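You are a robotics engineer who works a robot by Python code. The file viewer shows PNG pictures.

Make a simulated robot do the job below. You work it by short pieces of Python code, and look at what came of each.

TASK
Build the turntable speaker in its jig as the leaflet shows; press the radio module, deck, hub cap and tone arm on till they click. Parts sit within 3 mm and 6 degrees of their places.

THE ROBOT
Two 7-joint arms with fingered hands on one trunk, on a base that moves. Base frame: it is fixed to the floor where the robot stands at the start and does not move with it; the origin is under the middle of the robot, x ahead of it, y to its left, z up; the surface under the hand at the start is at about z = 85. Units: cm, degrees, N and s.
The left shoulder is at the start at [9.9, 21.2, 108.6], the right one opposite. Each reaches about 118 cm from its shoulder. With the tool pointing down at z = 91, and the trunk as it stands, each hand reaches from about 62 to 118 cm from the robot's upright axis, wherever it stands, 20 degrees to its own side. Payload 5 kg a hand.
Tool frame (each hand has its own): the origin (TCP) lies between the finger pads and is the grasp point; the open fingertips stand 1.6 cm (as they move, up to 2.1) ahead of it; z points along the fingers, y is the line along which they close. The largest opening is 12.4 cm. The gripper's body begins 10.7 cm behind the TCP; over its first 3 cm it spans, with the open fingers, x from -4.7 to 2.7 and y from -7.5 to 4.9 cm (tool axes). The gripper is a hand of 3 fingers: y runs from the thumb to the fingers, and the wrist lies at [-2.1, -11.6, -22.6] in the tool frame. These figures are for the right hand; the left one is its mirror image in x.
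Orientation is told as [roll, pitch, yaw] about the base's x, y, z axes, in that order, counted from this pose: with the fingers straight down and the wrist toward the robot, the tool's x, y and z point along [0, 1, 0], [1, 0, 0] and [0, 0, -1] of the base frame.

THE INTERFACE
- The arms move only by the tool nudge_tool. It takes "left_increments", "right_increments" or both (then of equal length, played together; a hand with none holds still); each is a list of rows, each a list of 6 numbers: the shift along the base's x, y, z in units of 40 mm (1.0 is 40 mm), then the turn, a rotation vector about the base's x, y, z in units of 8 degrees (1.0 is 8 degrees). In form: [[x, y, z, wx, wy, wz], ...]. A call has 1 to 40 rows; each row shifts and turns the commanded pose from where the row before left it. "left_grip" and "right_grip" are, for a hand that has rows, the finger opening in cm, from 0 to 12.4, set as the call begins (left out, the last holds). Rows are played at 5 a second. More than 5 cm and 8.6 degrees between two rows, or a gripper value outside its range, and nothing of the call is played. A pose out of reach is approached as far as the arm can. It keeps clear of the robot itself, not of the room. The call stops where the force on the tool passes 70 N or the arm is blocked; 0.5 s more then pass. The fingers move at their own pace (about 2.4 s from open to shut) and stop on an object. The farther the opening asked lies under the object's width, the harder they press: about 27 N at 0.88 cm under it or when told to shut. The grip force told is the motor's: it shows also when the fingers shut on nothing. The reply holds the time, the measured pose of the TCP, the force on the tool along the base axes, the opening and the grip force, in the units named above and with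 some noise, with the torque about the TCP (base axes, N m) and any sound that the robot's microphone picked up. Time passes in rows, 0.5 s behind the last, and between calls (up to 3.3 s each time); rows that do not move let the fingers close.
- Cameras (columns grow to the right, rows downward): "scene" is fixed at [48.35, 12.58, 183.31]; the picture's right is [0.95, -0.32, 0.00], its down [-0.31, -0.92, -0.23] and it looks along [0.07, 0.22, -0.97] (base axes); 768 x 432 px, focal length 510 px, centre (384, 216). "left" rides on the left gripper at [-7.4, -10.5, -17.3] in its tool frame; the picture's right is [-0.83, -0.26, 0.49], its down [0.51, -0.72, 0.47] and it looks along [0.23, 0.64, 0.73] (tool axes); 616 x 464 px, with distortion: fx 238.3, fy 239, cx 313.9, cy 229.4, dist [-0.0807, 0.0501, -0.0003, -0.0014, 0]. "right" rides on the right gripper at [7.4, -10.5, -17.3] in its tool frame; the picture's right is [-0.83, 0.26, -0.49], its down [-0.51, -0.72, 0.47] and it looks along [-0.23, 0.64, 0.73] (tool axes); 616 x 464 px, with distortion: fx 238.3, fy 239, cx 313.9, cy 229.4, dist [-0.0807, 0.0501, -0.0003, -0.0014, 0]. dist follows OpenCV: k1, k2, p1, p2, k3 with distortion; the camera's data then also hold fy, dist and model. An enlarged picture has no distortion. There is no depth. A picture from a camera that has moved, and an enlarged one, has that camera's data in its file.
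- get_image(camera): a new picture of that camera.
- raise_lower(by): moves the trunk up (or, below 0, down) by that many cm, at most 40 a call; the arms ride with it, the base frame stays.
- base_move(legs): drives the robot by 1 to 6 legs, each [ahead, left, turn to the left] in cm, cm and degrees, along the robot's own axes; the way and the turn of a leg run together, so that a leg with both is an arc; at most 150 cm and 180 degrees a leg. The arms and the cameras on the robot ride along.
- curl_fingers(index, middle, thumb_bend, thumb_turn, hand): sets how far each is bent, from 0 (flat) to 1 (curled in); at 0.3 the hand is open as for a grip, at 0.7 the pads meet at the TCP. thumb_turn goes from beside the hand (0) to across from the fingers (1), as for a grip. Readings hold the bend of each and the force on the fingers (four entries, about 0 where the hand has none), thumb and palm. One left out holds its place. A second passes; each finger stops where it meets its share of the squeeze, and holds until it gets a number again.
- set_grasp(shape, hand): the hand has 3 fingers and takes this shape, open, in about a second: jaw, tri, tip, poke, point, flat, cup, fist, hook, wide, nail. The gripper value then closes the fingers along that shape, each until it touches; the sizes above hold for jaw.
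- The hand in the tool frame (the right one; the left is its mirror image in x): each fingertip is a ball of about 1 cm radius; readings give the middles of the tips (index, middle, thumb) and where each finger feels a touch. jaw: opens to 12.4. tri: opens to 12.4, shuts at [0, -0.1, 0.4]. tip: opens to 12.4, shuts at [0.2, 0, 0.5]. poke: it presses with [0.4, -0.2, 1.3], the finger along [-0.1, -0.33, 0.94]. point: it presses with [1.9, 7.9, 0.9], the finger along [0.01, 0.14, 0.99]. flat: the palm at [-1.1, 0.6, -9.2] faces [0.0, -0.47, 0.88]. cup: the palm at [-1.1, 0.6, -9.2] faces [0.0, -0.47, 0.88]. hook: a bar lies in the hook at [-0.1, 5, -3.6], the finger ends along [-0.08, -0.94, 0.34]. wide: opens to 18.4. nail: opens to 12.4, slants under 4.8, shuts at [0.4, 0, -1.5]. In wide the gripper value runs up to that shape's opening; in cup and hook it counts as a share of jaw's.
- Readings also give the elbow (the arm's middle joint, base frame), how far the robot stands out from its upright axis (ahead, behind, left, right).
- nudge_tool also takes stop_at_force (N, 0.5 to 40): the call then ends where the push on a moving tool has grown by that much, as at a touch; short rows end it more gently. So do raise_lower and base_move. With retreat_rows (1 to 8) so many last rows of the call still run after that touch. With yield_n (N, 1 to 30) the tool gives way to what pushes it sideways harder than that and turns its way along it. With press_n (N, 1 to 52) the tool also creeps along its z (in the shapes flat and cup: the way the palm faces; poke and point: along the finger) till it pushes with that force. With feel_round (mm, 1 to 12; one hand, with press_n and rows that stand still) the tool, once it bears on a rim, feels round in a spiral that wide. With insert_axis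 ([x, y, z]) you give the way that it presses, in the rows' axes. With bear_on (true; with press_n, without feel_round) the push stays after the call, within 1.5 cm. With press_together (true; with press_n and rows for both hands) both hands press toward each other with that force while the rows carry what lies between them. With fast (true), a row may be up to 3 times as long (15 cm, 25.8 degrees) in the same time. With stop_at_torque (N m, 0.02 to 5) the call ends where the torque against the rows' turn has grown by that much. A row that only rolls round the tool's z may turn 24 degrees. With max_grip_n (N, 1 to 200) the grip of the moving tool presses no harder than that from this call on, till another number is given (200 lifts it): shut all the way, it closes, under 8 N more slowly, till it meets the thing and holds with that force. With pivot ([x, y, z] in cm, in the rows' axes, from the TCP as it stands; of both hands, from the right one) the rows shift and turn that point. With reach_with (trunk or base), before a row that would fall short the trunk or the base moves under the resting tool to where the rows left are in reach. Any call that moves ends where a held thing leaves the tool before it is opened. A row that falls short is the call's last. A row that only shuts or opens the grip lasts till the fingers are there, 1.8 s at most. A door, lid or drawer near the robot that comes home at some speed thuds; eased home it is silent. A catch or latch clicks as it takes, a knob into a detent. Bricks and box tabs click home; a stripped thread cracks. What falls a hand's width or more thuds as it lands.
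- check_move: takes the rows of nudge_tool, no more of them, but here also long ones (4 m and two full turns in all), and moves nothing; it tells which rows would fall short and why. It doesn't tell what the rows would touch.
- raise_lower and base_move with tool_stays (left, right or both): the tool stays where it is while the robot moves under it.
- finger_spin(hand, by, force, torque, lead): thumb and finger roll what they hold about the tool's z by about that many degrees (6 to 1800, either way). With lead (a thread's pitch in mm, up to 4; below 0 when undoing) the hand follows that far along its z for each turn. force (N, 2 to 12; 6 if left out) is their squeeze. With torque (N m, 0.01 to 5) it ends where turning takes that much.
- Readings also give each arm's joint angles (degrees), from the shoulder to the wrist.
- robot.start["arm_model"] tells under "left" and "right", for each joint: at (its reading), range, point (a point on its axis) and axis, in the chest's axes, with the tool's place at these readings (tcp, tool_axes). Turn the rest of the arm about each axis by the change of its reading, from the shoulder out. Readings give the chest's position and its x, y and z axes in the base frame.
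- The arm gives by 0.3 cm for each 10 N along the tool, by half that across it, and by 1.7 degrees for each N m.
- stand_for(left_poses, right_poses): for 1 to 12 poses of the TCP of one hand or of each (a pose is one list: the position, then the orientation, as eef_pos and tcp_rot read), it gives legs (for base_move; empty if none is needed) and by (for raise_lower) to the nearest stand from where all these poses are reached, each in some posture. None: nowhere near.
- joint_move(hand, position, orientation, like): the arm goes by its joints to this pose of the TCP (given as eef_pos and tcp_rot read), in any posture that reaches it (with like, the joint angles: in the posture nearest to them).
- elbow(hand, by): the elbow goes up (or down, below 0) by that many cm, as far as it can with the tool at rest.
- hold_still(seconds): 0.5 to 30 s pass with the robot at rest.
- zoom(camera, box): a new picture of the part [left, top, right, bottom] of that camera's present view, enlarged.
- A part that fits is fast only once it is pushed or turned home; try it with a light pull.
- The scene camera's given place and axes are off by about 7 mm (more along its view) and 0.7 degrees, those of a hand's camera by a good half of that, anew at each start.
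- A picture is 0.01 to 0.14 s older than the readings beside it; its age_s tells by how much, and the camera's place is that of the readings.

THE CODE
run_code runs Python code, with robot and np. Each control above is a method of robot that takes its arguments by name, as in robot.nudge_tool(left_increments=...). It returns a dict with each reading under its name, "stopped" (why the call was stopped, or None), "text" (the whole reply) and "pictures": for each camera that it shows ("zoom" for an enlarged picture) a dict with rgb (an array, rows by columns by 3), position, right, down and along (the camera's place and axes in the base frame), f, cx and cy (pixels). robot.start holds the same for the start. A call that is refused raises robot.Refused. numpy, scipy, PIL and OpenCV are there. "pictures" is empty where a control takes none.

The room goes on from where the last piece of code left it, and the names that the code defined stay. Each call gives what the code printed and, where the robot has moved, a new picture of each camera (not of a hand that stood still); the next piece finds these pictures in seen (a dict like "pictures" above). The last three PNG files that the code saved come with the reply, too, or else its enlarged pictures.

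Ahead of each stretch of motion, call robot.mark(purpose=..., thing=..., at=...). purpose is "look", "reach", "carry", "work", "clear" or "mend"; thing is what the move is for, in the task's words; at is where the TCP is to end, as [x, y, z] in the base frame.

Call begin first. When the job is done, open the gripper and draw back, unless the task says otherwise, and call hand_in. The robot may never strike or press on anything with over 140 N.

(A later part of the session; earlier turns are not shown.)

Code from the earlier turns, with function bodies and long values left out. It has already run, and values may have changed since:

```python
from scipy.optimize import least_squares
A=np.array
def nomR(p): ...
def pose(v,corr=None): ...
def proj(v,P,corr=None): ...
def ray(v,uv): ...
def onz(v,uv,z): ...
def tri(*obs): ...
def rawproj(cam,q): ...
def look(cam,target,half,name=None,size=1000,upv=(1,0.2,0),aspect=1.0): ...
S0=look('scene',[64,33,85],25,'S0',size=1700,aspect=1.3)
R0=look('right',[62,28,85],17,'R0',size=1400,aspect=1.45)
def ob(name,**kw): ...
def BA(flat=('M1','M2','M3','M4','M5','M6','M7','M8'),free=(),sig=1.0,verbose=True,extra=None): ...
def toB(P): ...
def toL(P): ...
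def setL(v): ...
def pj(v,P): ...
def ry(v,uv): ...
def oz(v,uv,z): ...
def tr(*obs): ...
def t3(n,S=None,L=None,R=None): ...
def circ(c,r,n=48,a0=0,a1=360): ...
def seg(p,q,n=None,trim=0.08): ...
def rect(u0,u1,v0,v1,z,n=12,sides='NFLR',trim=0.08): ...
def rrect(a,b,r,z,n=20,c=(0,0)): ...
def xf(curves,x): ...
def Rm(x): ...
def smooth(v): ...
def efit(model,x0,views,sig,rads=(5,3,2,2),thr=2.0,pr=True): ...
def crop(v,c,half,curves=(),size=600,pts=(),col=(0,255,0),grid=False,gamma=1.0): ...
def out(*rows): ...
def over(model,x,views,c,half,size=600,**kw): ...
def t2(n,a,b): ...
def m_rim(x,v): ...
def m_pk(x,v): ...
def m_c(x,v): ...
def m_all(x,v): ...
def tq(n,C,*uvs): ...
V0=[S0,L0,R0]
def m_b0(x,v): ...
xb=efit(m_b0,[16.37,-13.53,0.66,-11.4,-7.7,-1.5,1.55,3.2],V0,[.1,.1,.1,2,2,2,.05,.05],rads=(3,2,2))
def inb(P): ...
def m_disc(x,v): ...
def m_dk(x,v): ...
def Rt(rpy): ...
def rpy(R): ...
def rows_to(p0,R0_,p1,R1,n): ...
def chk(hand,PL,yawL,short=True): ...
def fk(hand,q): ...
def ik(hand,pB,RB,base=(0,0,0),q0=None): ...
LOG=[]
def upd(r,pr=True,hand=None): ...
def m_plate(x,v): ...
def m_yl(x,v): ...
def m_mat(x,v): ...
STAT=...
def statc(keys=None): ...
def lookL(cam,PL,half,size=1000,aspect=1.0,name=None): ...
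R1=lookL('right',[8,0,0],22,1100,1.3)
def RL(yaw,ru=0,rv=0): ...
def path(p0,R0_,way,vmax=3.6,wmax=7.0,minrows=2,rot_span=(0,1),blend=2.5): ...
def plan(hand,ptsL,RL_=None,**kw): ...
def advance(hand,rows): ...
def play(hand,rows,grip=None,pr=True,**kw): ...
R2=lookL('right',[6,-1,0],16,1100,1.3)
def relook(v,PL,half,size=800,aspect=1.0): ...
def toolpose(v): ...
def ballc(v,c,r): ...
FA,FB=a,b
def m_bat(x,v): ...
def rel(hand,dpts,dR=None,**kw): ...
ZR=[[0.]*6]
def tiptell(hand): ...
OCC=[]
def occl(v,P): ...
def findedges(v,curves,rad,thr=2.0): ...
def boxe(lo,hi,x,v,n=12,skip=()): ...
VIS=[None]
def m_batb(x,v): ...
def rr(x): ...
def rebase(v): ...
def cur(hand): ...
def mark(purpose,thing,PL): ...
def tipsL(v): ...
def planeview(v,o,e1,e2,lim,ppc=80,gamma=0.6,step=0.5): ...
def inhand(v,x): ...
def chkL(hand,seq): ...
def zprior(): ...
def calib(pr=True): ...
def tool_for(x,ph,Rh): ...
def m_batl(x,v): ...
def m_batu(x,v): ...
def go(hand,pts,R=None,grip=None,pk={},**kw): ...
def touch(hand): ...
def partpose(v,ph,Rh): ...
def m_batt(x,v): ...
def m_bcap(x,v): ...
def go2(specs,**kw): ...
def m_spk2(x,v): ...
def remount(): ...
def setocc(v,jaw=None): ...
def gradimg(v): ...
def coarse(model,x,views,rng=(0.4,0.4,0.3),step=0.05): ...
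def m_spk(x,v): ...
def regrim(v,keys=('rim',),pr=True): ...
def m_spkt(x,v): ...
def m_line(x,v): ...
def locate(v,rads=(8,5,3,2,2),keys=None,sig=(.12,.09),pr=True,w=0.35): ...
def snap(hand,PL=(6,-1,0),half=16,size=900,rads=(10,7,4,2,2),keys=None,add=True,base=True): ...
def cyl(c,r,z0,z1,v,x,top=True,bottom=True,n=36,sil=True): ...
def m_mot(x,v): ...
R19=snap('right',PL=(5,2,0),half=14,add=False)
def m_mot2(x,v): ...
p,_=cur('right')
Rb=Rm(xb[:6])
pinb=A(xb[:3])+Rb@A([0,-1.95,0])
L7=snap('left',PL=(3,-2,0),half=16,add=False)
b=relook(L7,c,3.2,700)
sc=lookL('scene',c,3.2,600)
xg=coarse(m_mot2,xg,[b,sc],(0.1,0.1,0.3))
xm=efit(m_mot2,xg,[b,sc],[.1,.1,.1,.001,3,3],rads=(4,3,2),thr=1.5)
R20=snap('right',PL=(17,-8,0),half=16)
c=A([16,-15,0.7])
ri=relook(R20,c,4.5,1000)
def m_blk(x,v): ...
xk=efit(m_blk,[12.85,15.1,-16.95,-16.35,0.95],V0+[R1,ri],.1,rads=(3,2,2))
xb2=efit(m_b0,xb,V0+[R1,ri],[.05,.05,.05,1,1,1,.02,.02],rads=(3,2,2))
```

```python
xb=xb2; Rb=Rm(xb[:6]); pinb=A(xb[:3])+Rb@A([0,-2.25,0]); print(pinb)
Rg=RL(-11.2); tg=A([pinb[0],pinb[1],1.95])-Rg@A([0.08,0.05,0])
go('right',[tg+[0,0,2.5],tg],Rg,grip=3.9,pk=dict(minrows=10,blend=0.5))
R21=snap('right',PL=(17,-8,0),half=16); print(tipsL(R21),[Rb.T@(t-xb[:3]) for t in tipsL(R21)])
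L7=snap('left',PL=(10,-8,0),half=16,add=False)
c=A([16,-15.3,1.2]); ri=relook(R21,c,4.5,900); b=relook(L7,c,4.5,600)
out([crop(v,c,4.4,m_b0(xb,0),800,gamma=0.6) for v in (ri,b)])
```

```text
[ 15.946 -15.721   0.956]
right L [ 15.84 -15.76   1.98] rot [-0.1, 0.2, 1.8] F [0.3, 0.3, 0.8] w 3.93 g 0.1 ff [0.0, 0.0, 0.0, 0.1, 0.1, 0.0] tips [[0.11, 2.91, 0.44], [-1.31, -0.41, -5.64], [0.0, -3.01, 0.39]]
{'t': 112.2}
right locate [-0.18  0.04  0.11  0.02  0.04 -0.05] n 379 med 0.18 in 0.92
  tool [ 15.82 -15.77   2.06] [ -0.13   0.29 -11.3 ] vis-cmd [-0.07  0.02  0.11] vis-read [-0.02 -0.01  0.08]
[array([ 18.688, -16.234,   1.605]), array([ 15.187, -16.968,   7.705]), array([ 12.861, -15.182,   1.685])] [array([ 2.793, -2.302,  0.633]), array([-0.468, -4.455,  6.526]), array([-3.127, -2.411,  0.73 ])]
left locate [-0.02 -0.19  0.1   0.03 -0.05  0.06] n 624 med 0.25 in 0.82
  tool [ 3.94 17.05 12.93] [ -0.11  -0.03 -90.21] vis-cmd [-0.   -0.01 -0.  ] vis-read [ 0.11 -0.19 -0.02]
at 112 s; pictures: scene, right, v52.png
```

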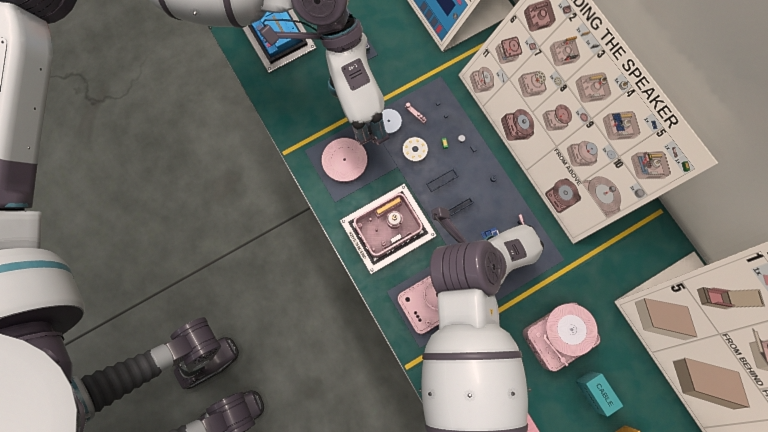

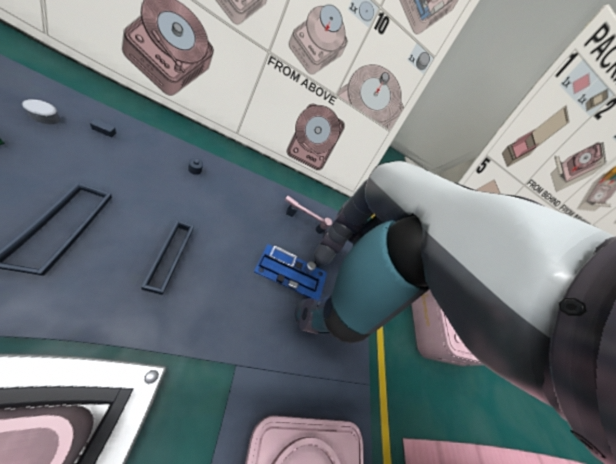

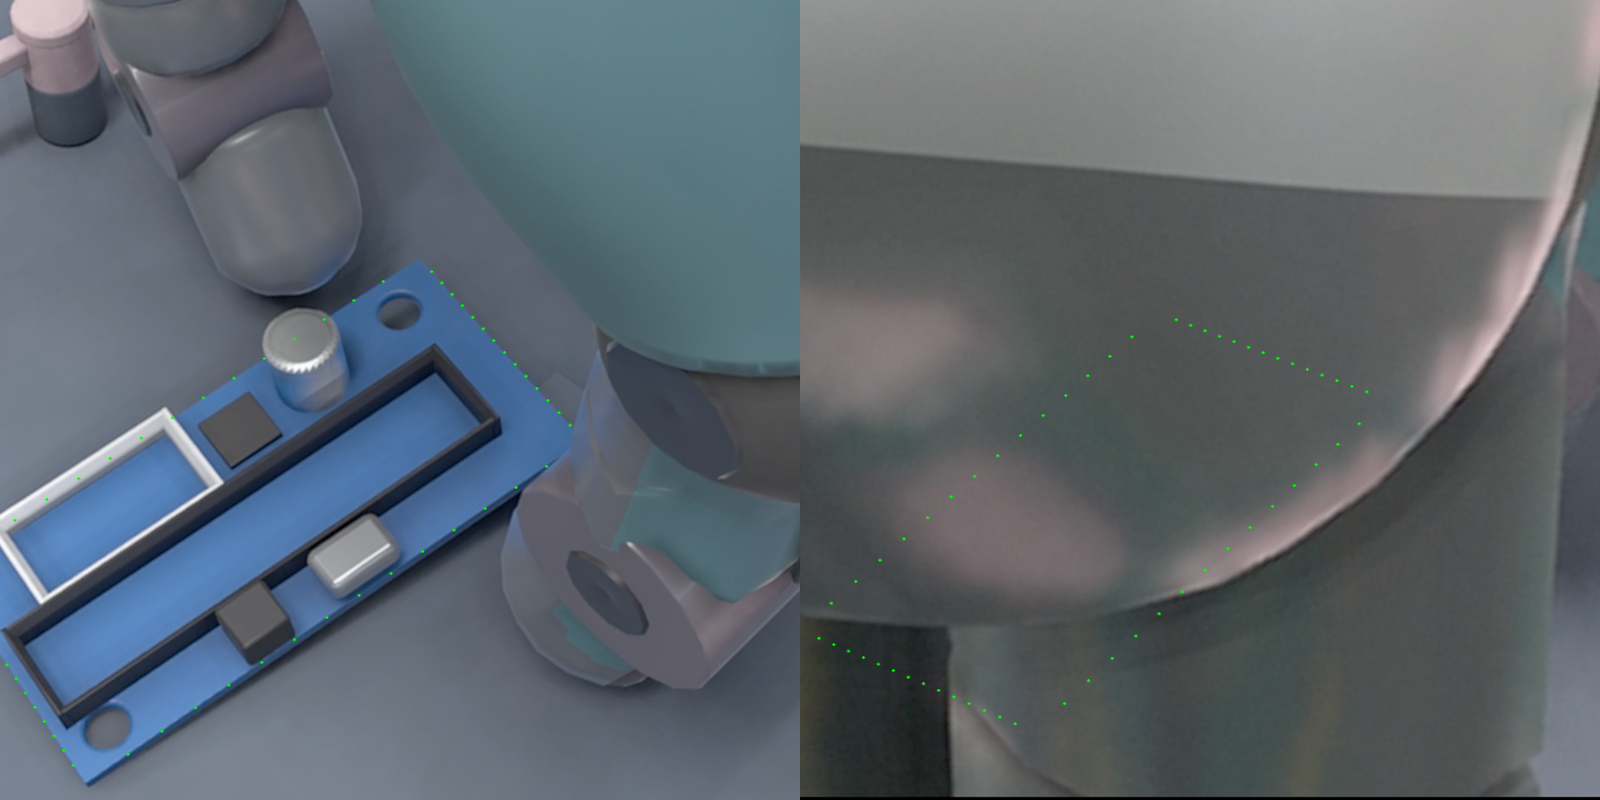

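```python
r=play('right',rel('right',[[0,0.03,-0.5]],minrows=6),stop_at_force=2.0)
R22=snap('right',PL=(17,-8,0),half=16,add=False)
play('right',ZR,grip=0,max_grip_n=7); touch('right')
STAT.pop('board')
c=A([16,-14.5,1.2]); ri=relook(R22,c,4.5,900)
out(crop(ri,c,4.4,m_b0(xb,0),800,gamma=0.6))
```

```text
right L [ 15.98 -15.77   1.8 ] rot [-0.1, 0.2, 1.7] F [0.1, -0.1, -0.2] w 3.98 g 0.0 ff [0.2, 0.0, 0.1, 0.0, 0.0, 0.1] tips [[0.11, 2.91, 0.44], [-1.31, -0.41, -5.64], [0.0, -3.01, 0.39]]
{'stopped': "stopped in row 5 (right hand): the force on the tool changed by as much as was asked; the commanded pose now lies on the row's line, as far along as the tool got", 't': 113.7, 'stopped in row 5 (right hand)': "the force on the tool changed by as much as was asked; the commanded pose now lies on the row's line, as far along as the tool got"}
right locate [ 0.03  0.07 -0.02 -0.01  0.08 -0.04] n 367 med 0.18 in 0.94
  tool [ 15.77 -15.82   1.87] [ -0.11   0.21 -11.3 ] vis-cmd [-0.21 -0.05  0.07] vis-read [-0.21 -0.05  0.07]
right L [ 15.93 -15.87   1.79] rot [-0.1, 0.2, 1.7] F [0.0, -0.7, 2.3] w 2.56 g 4.6 ff [3.5, 0.0, 0.1, 0.0, 3.7, 0.0] tips [[0.17, 2.2, 0.56], [-1.3, -0.41, -6.26], [-0.04, -2.19, 0.3]]
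{'t': 115.2}
touch [[0.19, 1.59, 0.85], None, [0.0, -1.55, 0.86]]
at 115 s; pictures: scene, right, v53.png
```

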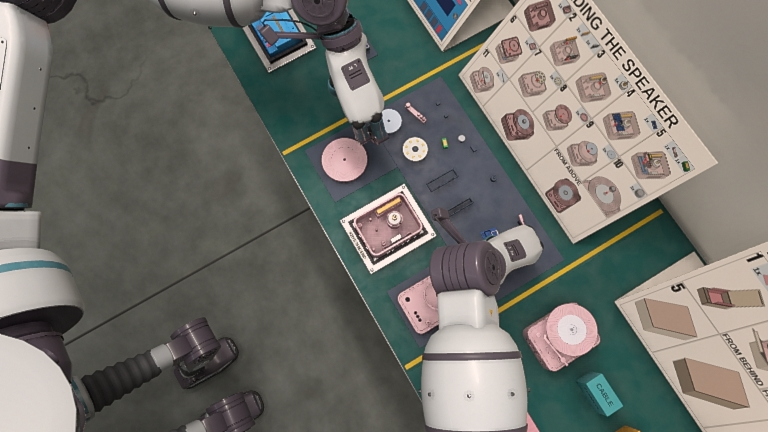

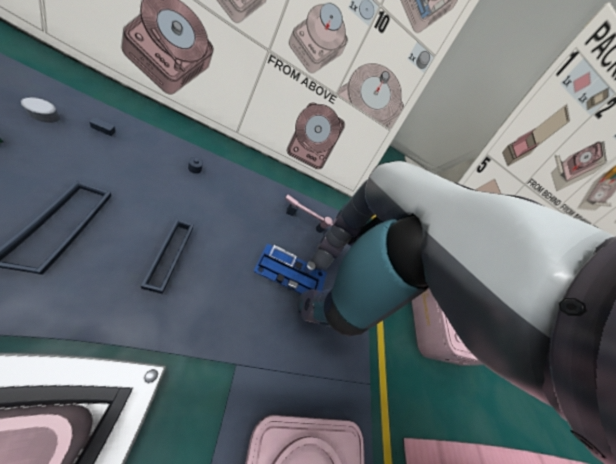

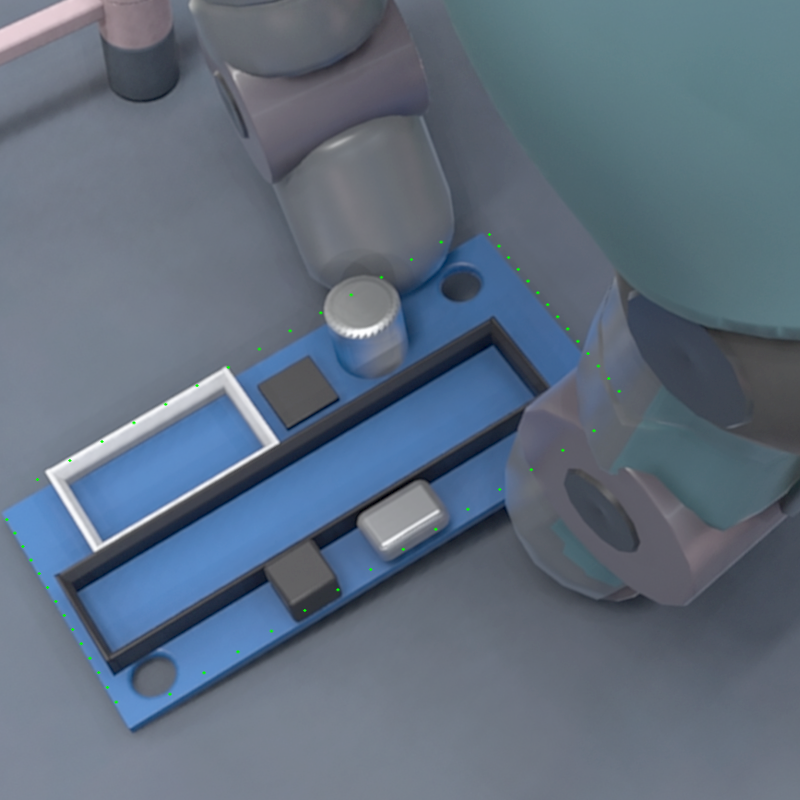

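```python
mark('carry','circuit board',[-3.55,-2.1,5.6])
play('right',rel('right',[[0,0,0.8]],minrows=6)); touch('right')
R23=snap('right',PL=(17,-8,0),half=16,add=False); setocc(R23)
def m_brd(x,v):
    o=rect(-1.555,1.555,-3.22,3.22,0,16)+[circ([1.096,-2.606,0],0.27,14),circ([-1.165,2.725,0],0.27,14)]+rect(0.325,1.543,0.232,2.573,0.3,8,sides='FLR')+[circ([0.963,-1.301,0.88],0.41,16)]
    return xf(o,x)
OCC.clear(); x0=efit(m_brd,xb[:6],V0+[R1],[.05,.05,.05,1,1,1],rads=(3,2,2)); o0=[crop(v,x0[:3],3.9,m_brd(x0,v),500,gamma=0.7) for v in (S0,R0)]
setocc(R23)
c=A([16.3,-13.8,1.6]); ri=relook(R23,c,4.5,900); sc=lookL('scene',c,4.5,600)
xg=x0+A([-0.1,0,0.8,0,0,0]); xg=coarse(m_brd,xg,[ri],(0.2,0.2,0.1))
xg=efit(m_brd,xg,[ri],[.1,.1,.1,2,3,3],rads=(10,7,5,3,2))
out(o0+[crop(v,c,4.2,m_brd(xg,v),500,gamma=0.6) for v in (ri,sc)])
```

```text
right L [ 15.85 -15.92   2.3 ] rot [-0.1, 0.1, 1.7] F [0.7, 0.1, -0.6] w 1.1 g 0.1 ff [0.1, 0.0, 0.0, 0.1, 0.0, 0.1] tips [[0.38, 1.74, 0.47], [-1.34, -0.37, -5.66], [-0.01, -1.68, 0.37]]
{'stopped': 'stopped in row 6 (right hand): the held thing left the tool; the commanded pose is now the measured one', 't': 116.7, 'stopped in row 6 (right hand)': 'the held thing left the tool; the commanded pose is now the measured one'}
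touch None
right locate [ 0.02 -0.02  0.12 -0.02  0.08  0.02] n 328 med 0.18 in 0.95
  tool [ 15.69 -15.83   2.32] [ -0.13   0.24 -11.31] vis-cmd [-0.16  0.09  0.02] vis-read [-0.16  0.09  0.02]
[ 16.378 -13.53    0.675 -11.246  -7.046   0.949] | n [131, 130, 128, 131] of [132, 132, 132, 132] med 0.32 sd [0.005 0.003 0.008 0.114 0.161 0.238]
[ 16.215 -13.455   1.551  -9.438  -4.931  -1.47 ] | n [23] of [132] med 0.7 sd [0.042 0.022 0.074 0.362 0.748 1.627]
at 117 s; pictures: scene, right, v54.png
```

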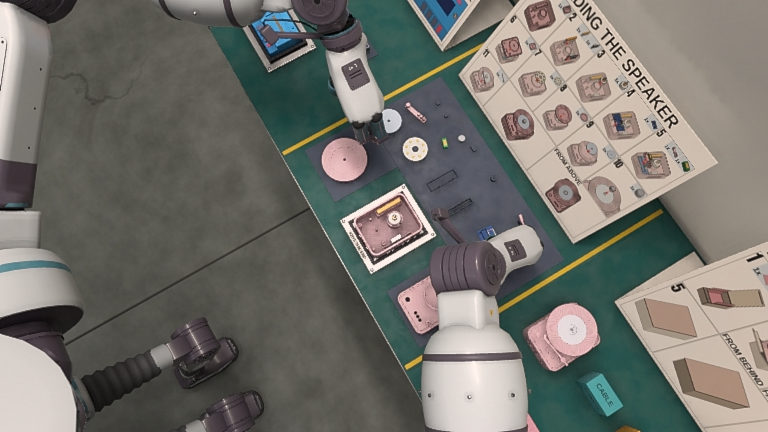

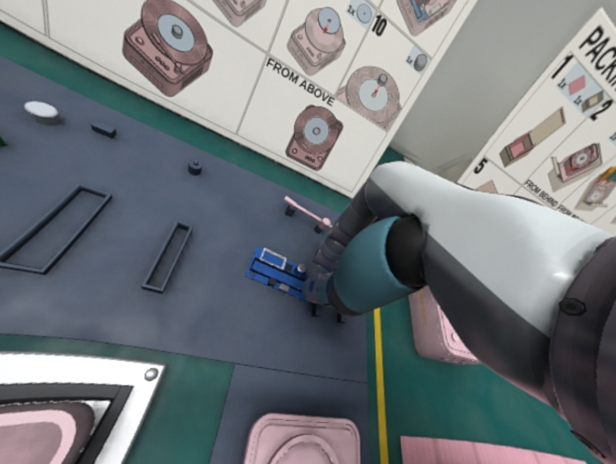

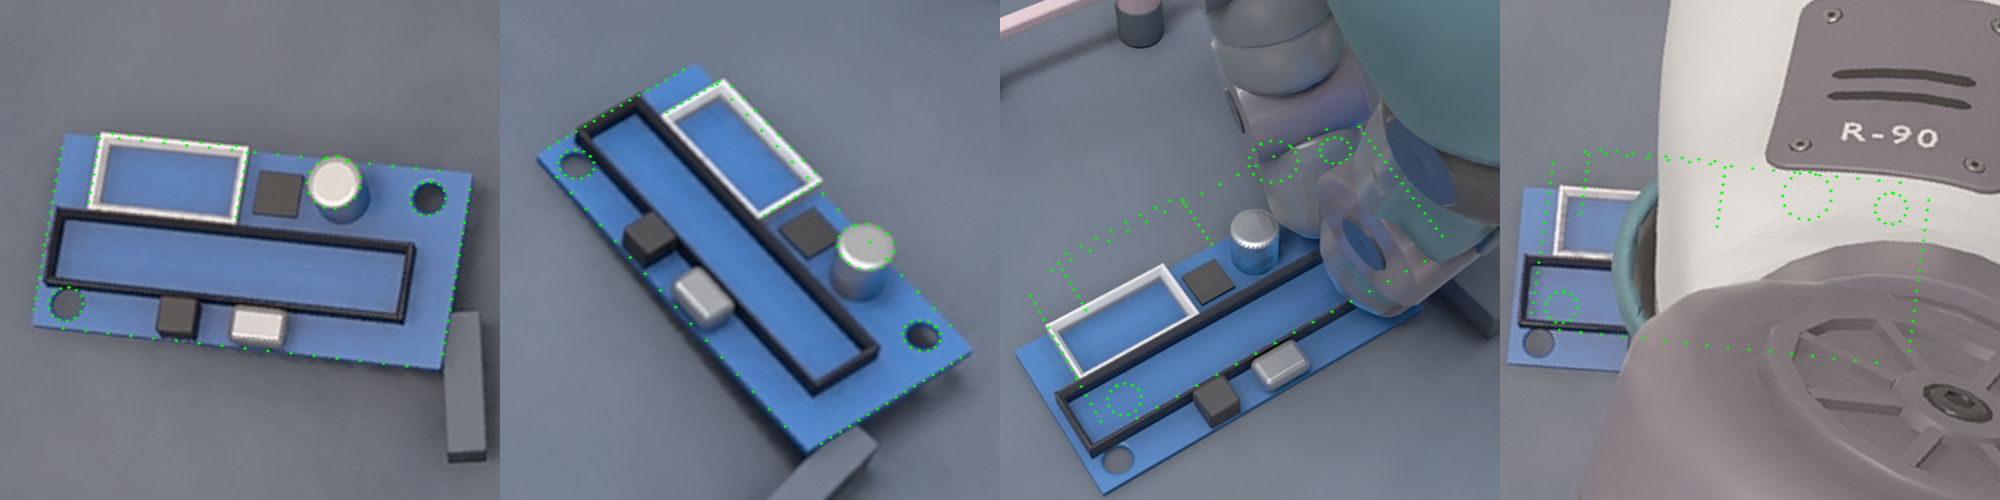

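```python
mark('mend','circuit board',[15.9,-15,0.1])
p,R_=cur('right')
go('right',[[p[0],p[1]+0.6,5.2]],R_,grip=3.0,pk=dict(minrows=4))
upd(robot.set_grasp(shape='nail',hand='right'),hand='right')
OCC.clear()
R24=snap('right',PL=(17,-8,0),half=16); setocc(R24)
c=A([16.2,-13,0.3]); ri=relook(R24,c,4.5,900); sc=lookL('scene',c,4.5,600)
xg=A([16.2,-12.9,0.16,-8,0,0]); xg=coarse(m_brd,xg,[ri],(0.7,0.7,0.0)); print(xg)
xg=efit(m_brd,xg,[ri],[.2,.2,.02,3,0.3,0.3],rads=(14,10,7,5,3,2))
out([crop(v,c,4.4,m_brd(xg,v),700,gamma=0.6) for v in (ri,sc)])
R2['tp'],R2['tR']=toolpose(R2)
out([planeview(FB,R2['tp'],-R2['tR'][:,1],R2['tR'][:,2],[-6,6,-5,1.5],80)])
```

```text
right L [ 15.72 -15.11   5.07] rot [-0.1, 0.1, 1.7] F [-0.4, 0.4, 0.5] w 2.77 g 0.0 ff [0.1, 0.1, 0.0, 0.0, 0.0, 0.0] tips [[0.07, 2.39, 0.64], [-1.34, -0.35, -5.64], [0.04, -2.66, 0.28]]
{'t': 118.7}
right L [ 15.72 -15.11   5.05] rot [-0.1, 0.1, 1.7] F [0.4, 0.3, 0.0] w 11.64 g 0.0 ff [0.0, 0.0, 0.0, 0.0, 0.0, 0.0] tips [[0.14, 6.9, 0.42], [-1.34, -0.35, -5.64], [0.0, -7.11, 0.32]]
{'t': 119.6}
right locate [-0.13 -0.02  0.02 -0.01  0.06  0.04] n 363 med 0.2 in 0.91
  tool [ 15.61 -15.18   5.13] [ -0.1    0.25 -11.3 ] vis-cmd [-0.09  0.05 -0.07] vis-read [-0.12 -0.07  0.08]
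[ 16.1  -12.95   0.16  -8.     0.     0.  ]
[ 16.035 -12.931   0.248  -6.391  -0.01    0.011] | n [124] of [132] med 0.39 sd [0.011 0.008 0.025 0.102 0.196 0.219]
at 125 s; pictures: scene, right, v55.png, v56.png
```

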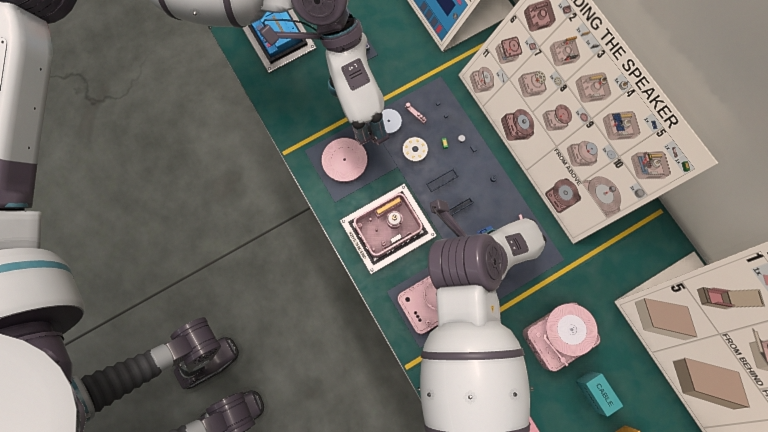

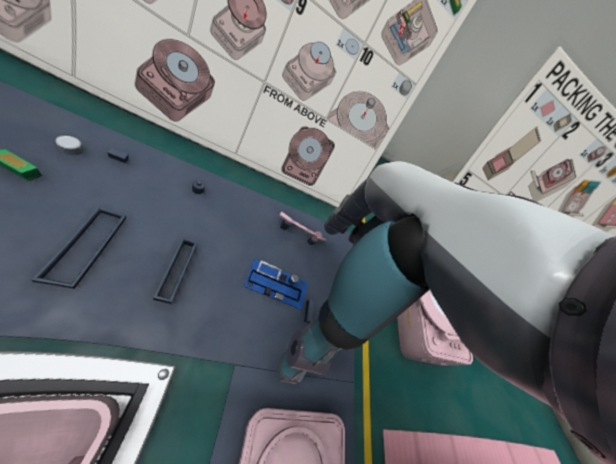

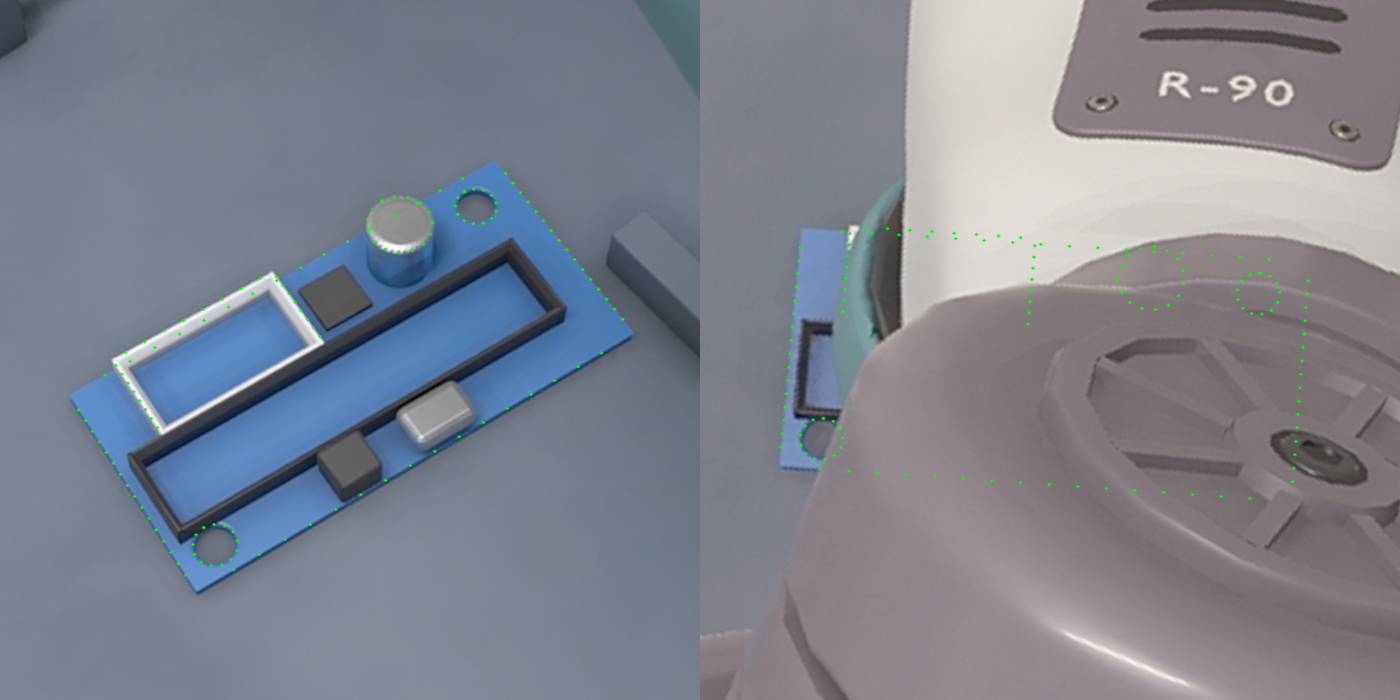

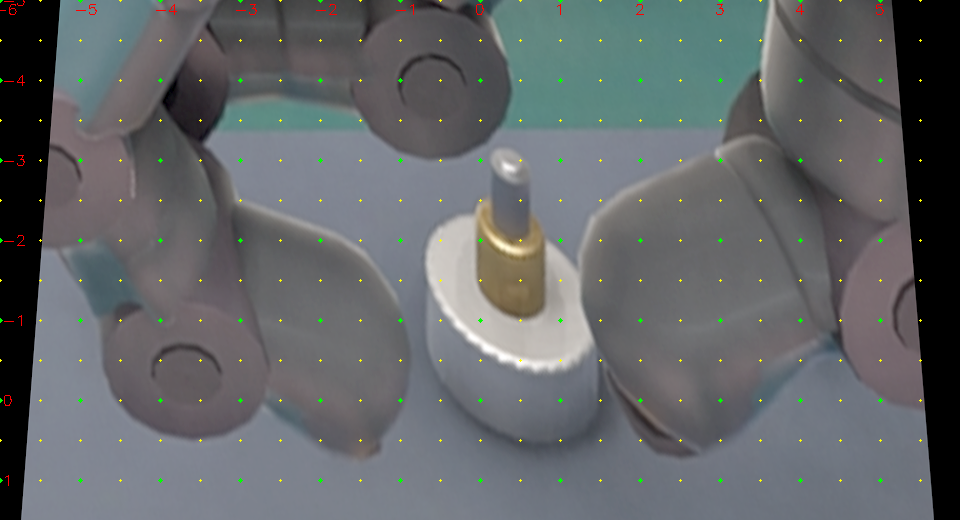

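```python
xb=A([16.07,-12.93,0.17,-6.4,0,0]); Rb=Rm(xb); pinb=A(xb[:3])+Rb@A([0,-2.35,0]); print(pinb)
Rg=RL(-6.4); tg=A([pinb[0],pinb[1],0])-Rg@A([0.35,0,0])
go('right',[tg+[0,0,4.6]],Rg,grip=4.1,pk=dict(minrows=7))
go('right',[tg+[0,0,2.4]],Rg,pk=dict(minrows=4))
OCC.clear()
R25=snap('right',PL=(17,-8,0),half=16); print([Rb.T@(t-xb[:3]) for t in tipsL(R25)])
c=R25['tp']+[0.5,0,0.6]; ri=relook(R25,c,6,1000)
out(crop(ri,c,6,m_brd(xb,0)+[ballc(ri,t,1) for t in tipsL(R25)],1000,gamma=0.6))
```

```text
[ 15.808 -15.265   0.17 ]
right L [ 16.01 -15.61   4.51] rot [-0.2, 0.0, 6.4] F [-0.4, -0.2, 0.3] w 4.2 g 0.1 ff [0.1, 0.0, 0.0, 0.0, 0.0, 0.0] tips [[0.27, 3.06, -1.42], [-1.39, -0.37, -5.75], [0.2, -3.16, -1.62]]
{'t': 128.5}
right L [ 15.76 -15.72   2.31] rot [-0.2, 0.0, 6.5] F [-0.6, 0.1, 0.0] w 4.12 g 0.1 ff [0.0, 0.0, 0.0, 0.0, 0.0, 0.0] tips [[0.27, 3.06, -1.42], [-1.16, -0.38, -5.65], [0.34, -3.08, -1.58]]
{'t': 129.7}
right locate [-0.08  0.    0.03  0.01  0.09  0.1 ] n 334 med 0.23 in 0.91
  tool [ 15.76 -15.68   2.36] [-0.12  0.2  -6.59] vis-cmd [-0.01 -0.07 -0.04] vis-read [0.01 0.04 0.06]
[array([ 3.068, -2.503,  3.603]), array([-0.362, -3.912,  7.849]), array([-3.071, -2.412,  3.785])]
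at 130 s; pictures: scene, right, v57.png
```

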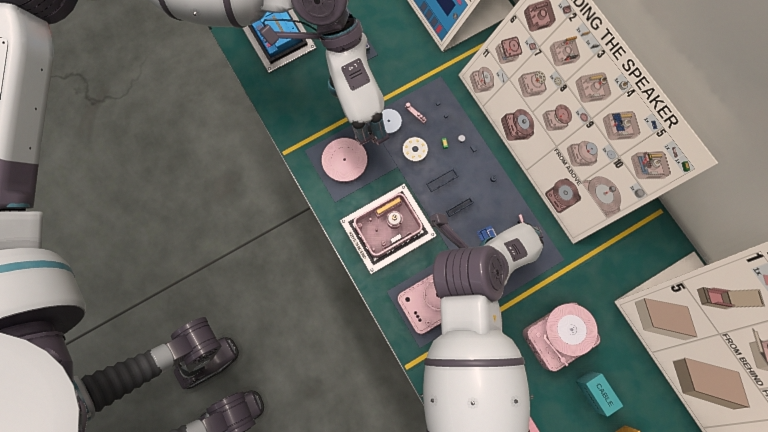

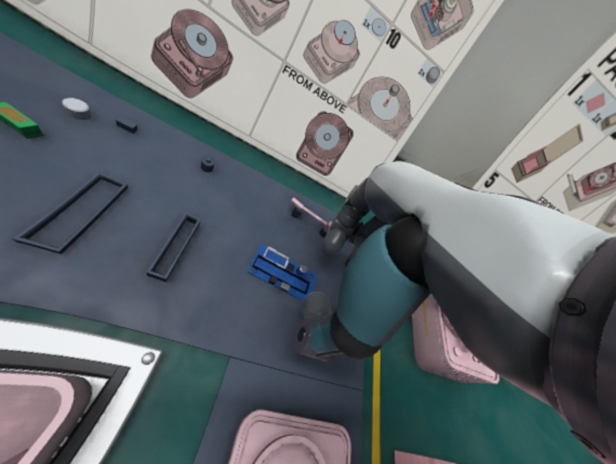

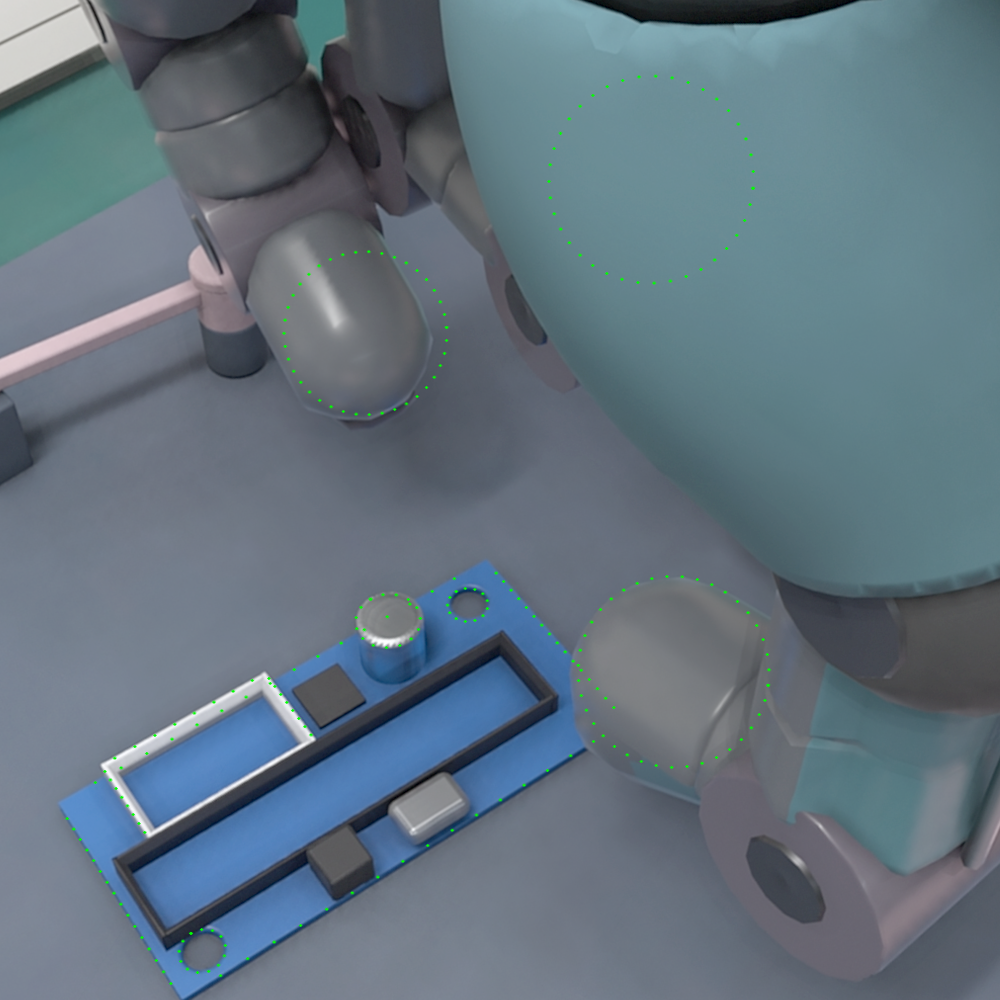

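```python
p,R_=cur('right')
go('right',[[p[0],p[1],0.5]],R_,pk=dict(minrows=5),stop_at_force=3)
play('right',ZR*4,press_n=3); touch('right')
play('right',ZR*1,grip=0,max_grip_n=5,press_n=3); touch('right')
OCC.clear()
R26=snap('right',PL=(17,-8,0),half=16,add=False); print([Rb.T@(t-xb[:3]) for t in tipsL(R26)])
c=A([16,-14.3,0.8]); ri=relook(R26,c,4.6,1000)
out(crop(ri,c,4.5,m_brd(xb,0),1000,gamma=0.6))
```

```text
right L [ 15.9  -15.67   0.49] rot [-0.2, 0.0, 6.5] F [-0.2, 0.0, -0.7] w 4.12 g 0.0 ff [0.0, 0.1, 0.1, 0.1, 0.0, 0.0] tips [[0.27, 3.06, -1.42], [-1.16, -0.38, -5.65], [0.34, -3.08, -1.58]]
{'t': 131.1}
right L [ 15.95 -15.71   0.07] rot [-0.2, 0.0, 6.4] F [-0.9, 0.5, 0.3] w 4.12 g 0.0 ff [0.0, 0.0, 0.0, 0.0, 0.0, 0.0] tips [[0.27, 3.06, -1.42], [-1.16, -0.38, -5.65], [0.34, -3.08, -1.58]]
{'t': 132.3}
touch None
right L [ 16.05 -15.65  -0.39] rot [-0.1, 0.0, 6.4] F [0.2, 0.1, 0.8] w 0.27 g 5.4 ff [6.0, 0.1, 0.0, 0.0, 5.2, 0.0] tips [[0.66, 0.93, -1.35], [-1.18, -0.44, -6.22], [0.26, -1.78, -1.61]]
{'t': 134.6}
touch [[0.71, 0.19, -0.68], None, [0.66, -1.06, -0.61]]
right locate [-0.1   0.09  0.06 -0.03  0.07  0.03] n 309 med 0.18 in 0.91
  tool [ 15.82 -15.68  -0.07] [-0.06  0.2  -6.62] vis-cmd [-0.23 -0.03  0.32] vis-read [-0.23 -0.03  0.32]
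[array([ 0.994, -2.098,  1.109]), array([-0.366, -3.928,  5.986]), array([-1.717, -2.488,  1.379])]
at 135 s; pictures: scene, right, v58.png
```

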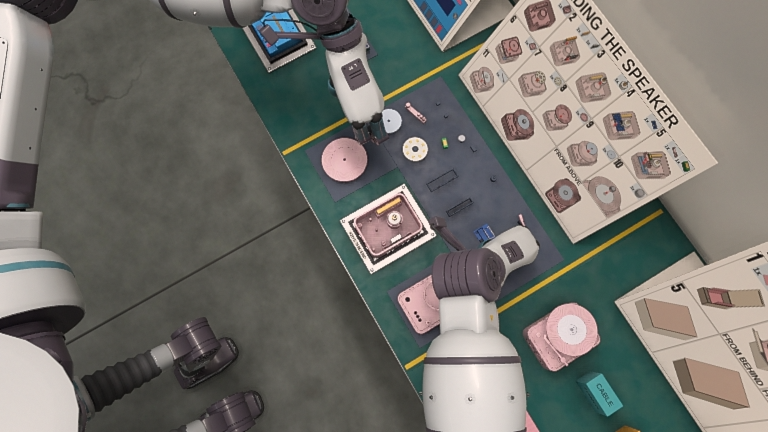

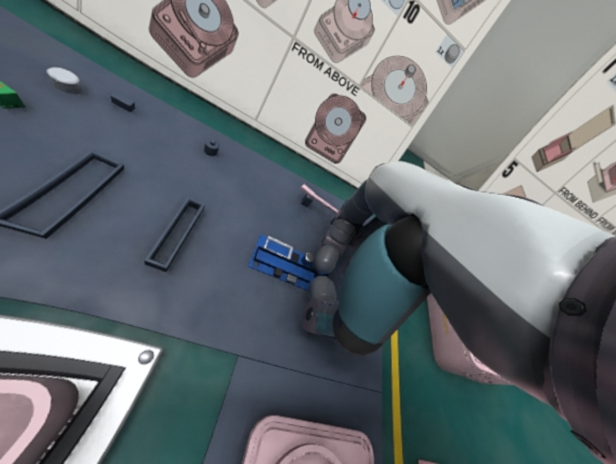

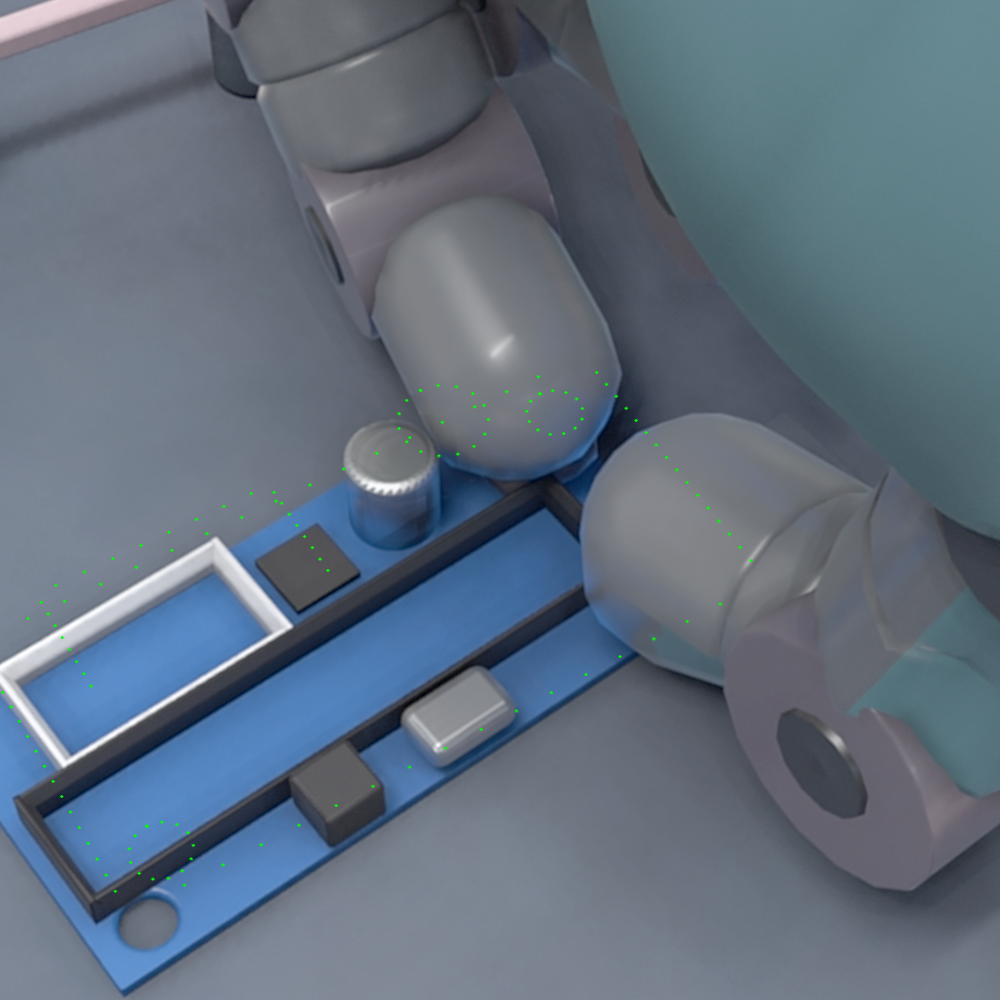

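```python
setocc(R26)
def m_brd(x,v):
    o=rect(-1.555,1.555,-3.22,3.22,0,16)+[circ([1.096,-2.606,0],0.28,14),circ([-1.165,2.725,0],0.28,14)]+rect(0.325,1.543,0.232,2.573,0.3,8,sides='FLR')+[circ([0.963,-1.301,0.88],0.41,16)]
    return xf(o,x)
def setoccN(v):
    OCC.clear(); tp,tR=v['tp'],v['tR']
    for tip,sg in ((v['tips'][0],1),(v['tips'][2],-1)):
        for dy,dz,r in ((0,0,1.1),(1,-0.3,1.15),(2,-0.7,1.4),(3,-1.8,1.4),(3.3,-3.2,1.5)): OCC.append((tp+tR@(tip+A([0,sg*dy,dz])),r))
    sx=1 if v['cam']=='right' else -1
    for c_,r in (([0,-4.8,-6.5],2.0),([0,-4.8,-8.5],2.3),([-0.3*sx,-4.3,-10.5],2.6),([-1.4*sx,2.5,-5],1.6),([0,1,-11],3.2)): OCC.append((tp+tR@A(c_),r))
setoccN(R26)
xg=coarse(m_brd,xb+A([-0.3,0.1,0,0,0,0]),[ri],(0.4,0.4,0.0)); xg=efit(m_brd,xg,[ri],[.2,.2,.1,3,2,2],rads=(14,10,7,5,3,2))
mark('carry','circuit board',[-3.55,-2.1,4.2])
play('right',rel('right',[[0,0,0.8]],minrows=5)); touch('right')
OCC.clear()
R27=snap('right',PL=(17,-8,0),half=16,add=False); setoccN(R27)
ph,Rh=inhand(R26,xg); xg2=partpose(R27,ph,Rh); print(xg2)
c=A([16,-14,1.3]); ri2=relook(R27,c,4.6,1000)
out([crop(ri,c,4.5,m_brd(xg,0),800,gamma=0.6),crop(ri2,c,4.5,m_brd(xg2,0),800,gamma=0.6)])
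```

```text
[ 15.363 -12.243   0.837  -1.403   4.446   5.027] | n [60] of [132] med 0.63 sd [0.03  0.012 0.05  0.152 0.334 0.327]
right L [ 15.97 -15.8    0.66] rot [-0.2, 0.0, 6.4] F [0.9, -0.3, -0.2] w 0.27 g 4.5 ff [5.1, 0.1, 0.1, 0.0, 5.0, 0.0] tips [[0.66, 0.93, -1.35], [-1.19, -0.45, -6.76], [0.3, -1.7, -1.57]]
{'t': 136.0}
touch [[0.68, 0.13, -0.67], None, [0.62, -0.95, -0.54]]
right locate [0.08 0.07 0.05 0.04 0.05 0.01] n 289 med 0.22 in 0.85
  tool [ 15.84 -15.47   0.64] [-0.08  0.13 -6.65] vis-cmd [ 0.03  0.21 -0.09] vis-read [-0.12  0.34 -0.02]
[ 15.389 -12.034   1.543  -1.429   4.414   4.958]
at 136 s; pictures: scene, right, v59.png
```

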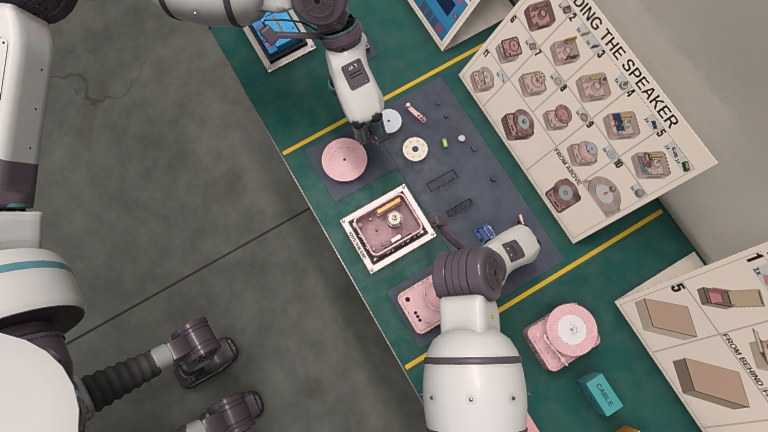

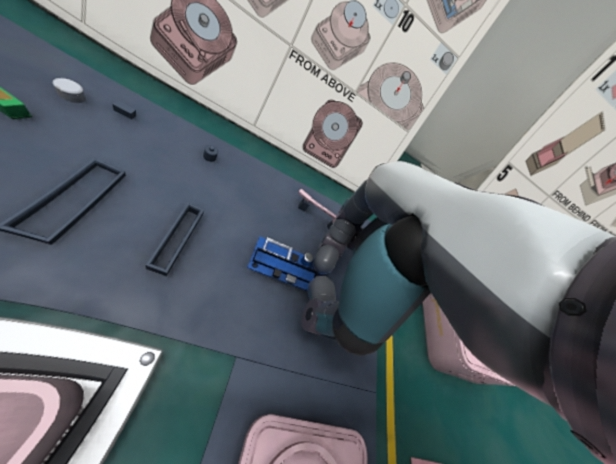

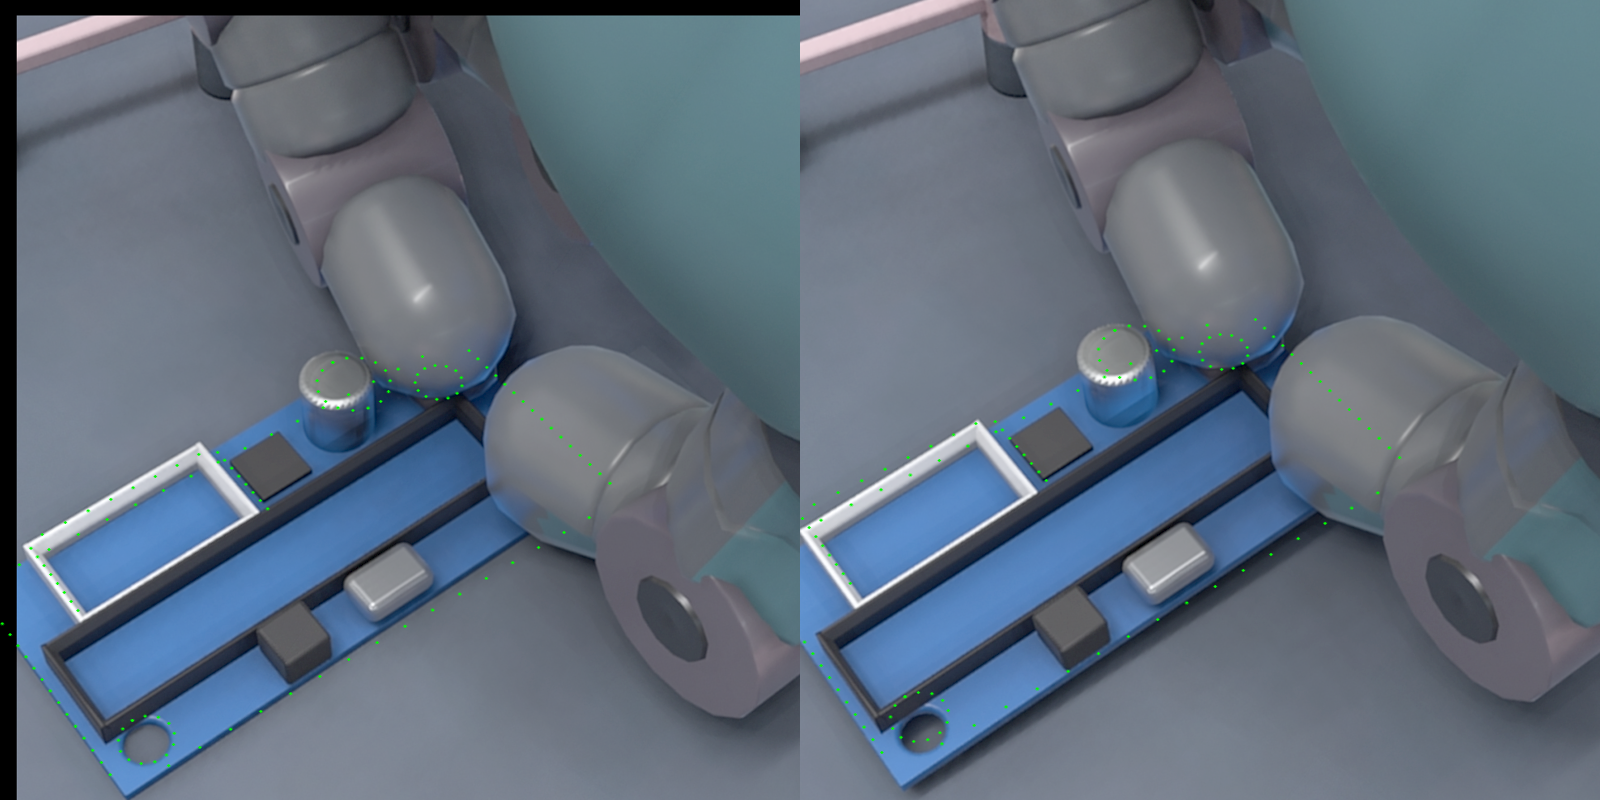

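```python
def pnp(x0,obs,sig=(1,1,1,20,20,20)):
    x0=A(x0,float)
    def rr(x): return np.r_[np.concatenate([pj(v,xf([A([P],float)],x)[0][0])-A(uv) for v,P,uv in obs]),(x-x0)/A(sig)]
    s=least_squares(rr,x0); print('pnp',s.x,np.abs(s.fun[:-6]).max().round(1)); return s.x
BP=dict(NL=(-1.555,3.22,0),hL=(-1.165,2.725,0),wFR=(1.543,0.232,0.3),wNR=(0.325,0.232,0.3),kNL=(-0.94,3.05,0.33),kFL=(0.27,3.05,0.33),kFR=(0.27,-2.57,0.33),cap=(0.963,-1.301,0.89),chip=(0.9,-0.28,0.06))
cv2_=crop(ri2,c,4.5,(),800); cv1_=crop(ri,c,4.5,(),800)
xa=pnp(xb,[(cv1_,BP[n],uv) for n,uv in dict(NL=(128,797),hL=(147,743),wFR=(200,443),wNR=(258,513),kNL=(105,725),kFL=(44,648),kFR=(459,398),cap=(336,382),chip=(271,466)).items()])
xg=pnp(xb,[(cv2_,BP[n],(uv[0]-800,uv[1])) for n,uv in dict(NL=(905,788),hL=(924,733),wFR=(978,421),wNR=(1036,491),kNL=(880,716),kFL=(817,634),kFR=(1243,369),cap=(1114,354),chip=(1051,443)).items()])
setoccN(R27); c2=A([16,-13,1]); ri3=relook(R27,c2,5,1000)
xg=efit(m_brd,xg,[ri3],[.1,.1,.1,2,2,2],rads=(5,3,2))
ph,Rh=inhand(R27,xg); print(ph)
for t in LOG[-1]['right_touch']:
    if t: print('touch in part',Rh.T@(A(t)-ph))
out(crop(ri3,c2,4.6,m_brd(xg,0),700,gamma=0.6))
```

```text
pnp [ 15.829 -12.355   0.24    0.036   1.73   -0.471] 3.6
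pnp [ 15.798 -12.12    0.92    0.481  -0.457   0.087] 3.2
[ 15.902 -12.177   0.754  -0.728  -3.705   0.128] | n [84] of [132] med 0.25 sd [0.015 0.006 0.026 0.143 0.31  0.289]
[ 3.274 -0.324 -0.116]
touch in part [ 0.185 -2.657  0.386]
touch in part [-0.896 -2.597  0.261]
at 136 s; pictures: v60.png
```

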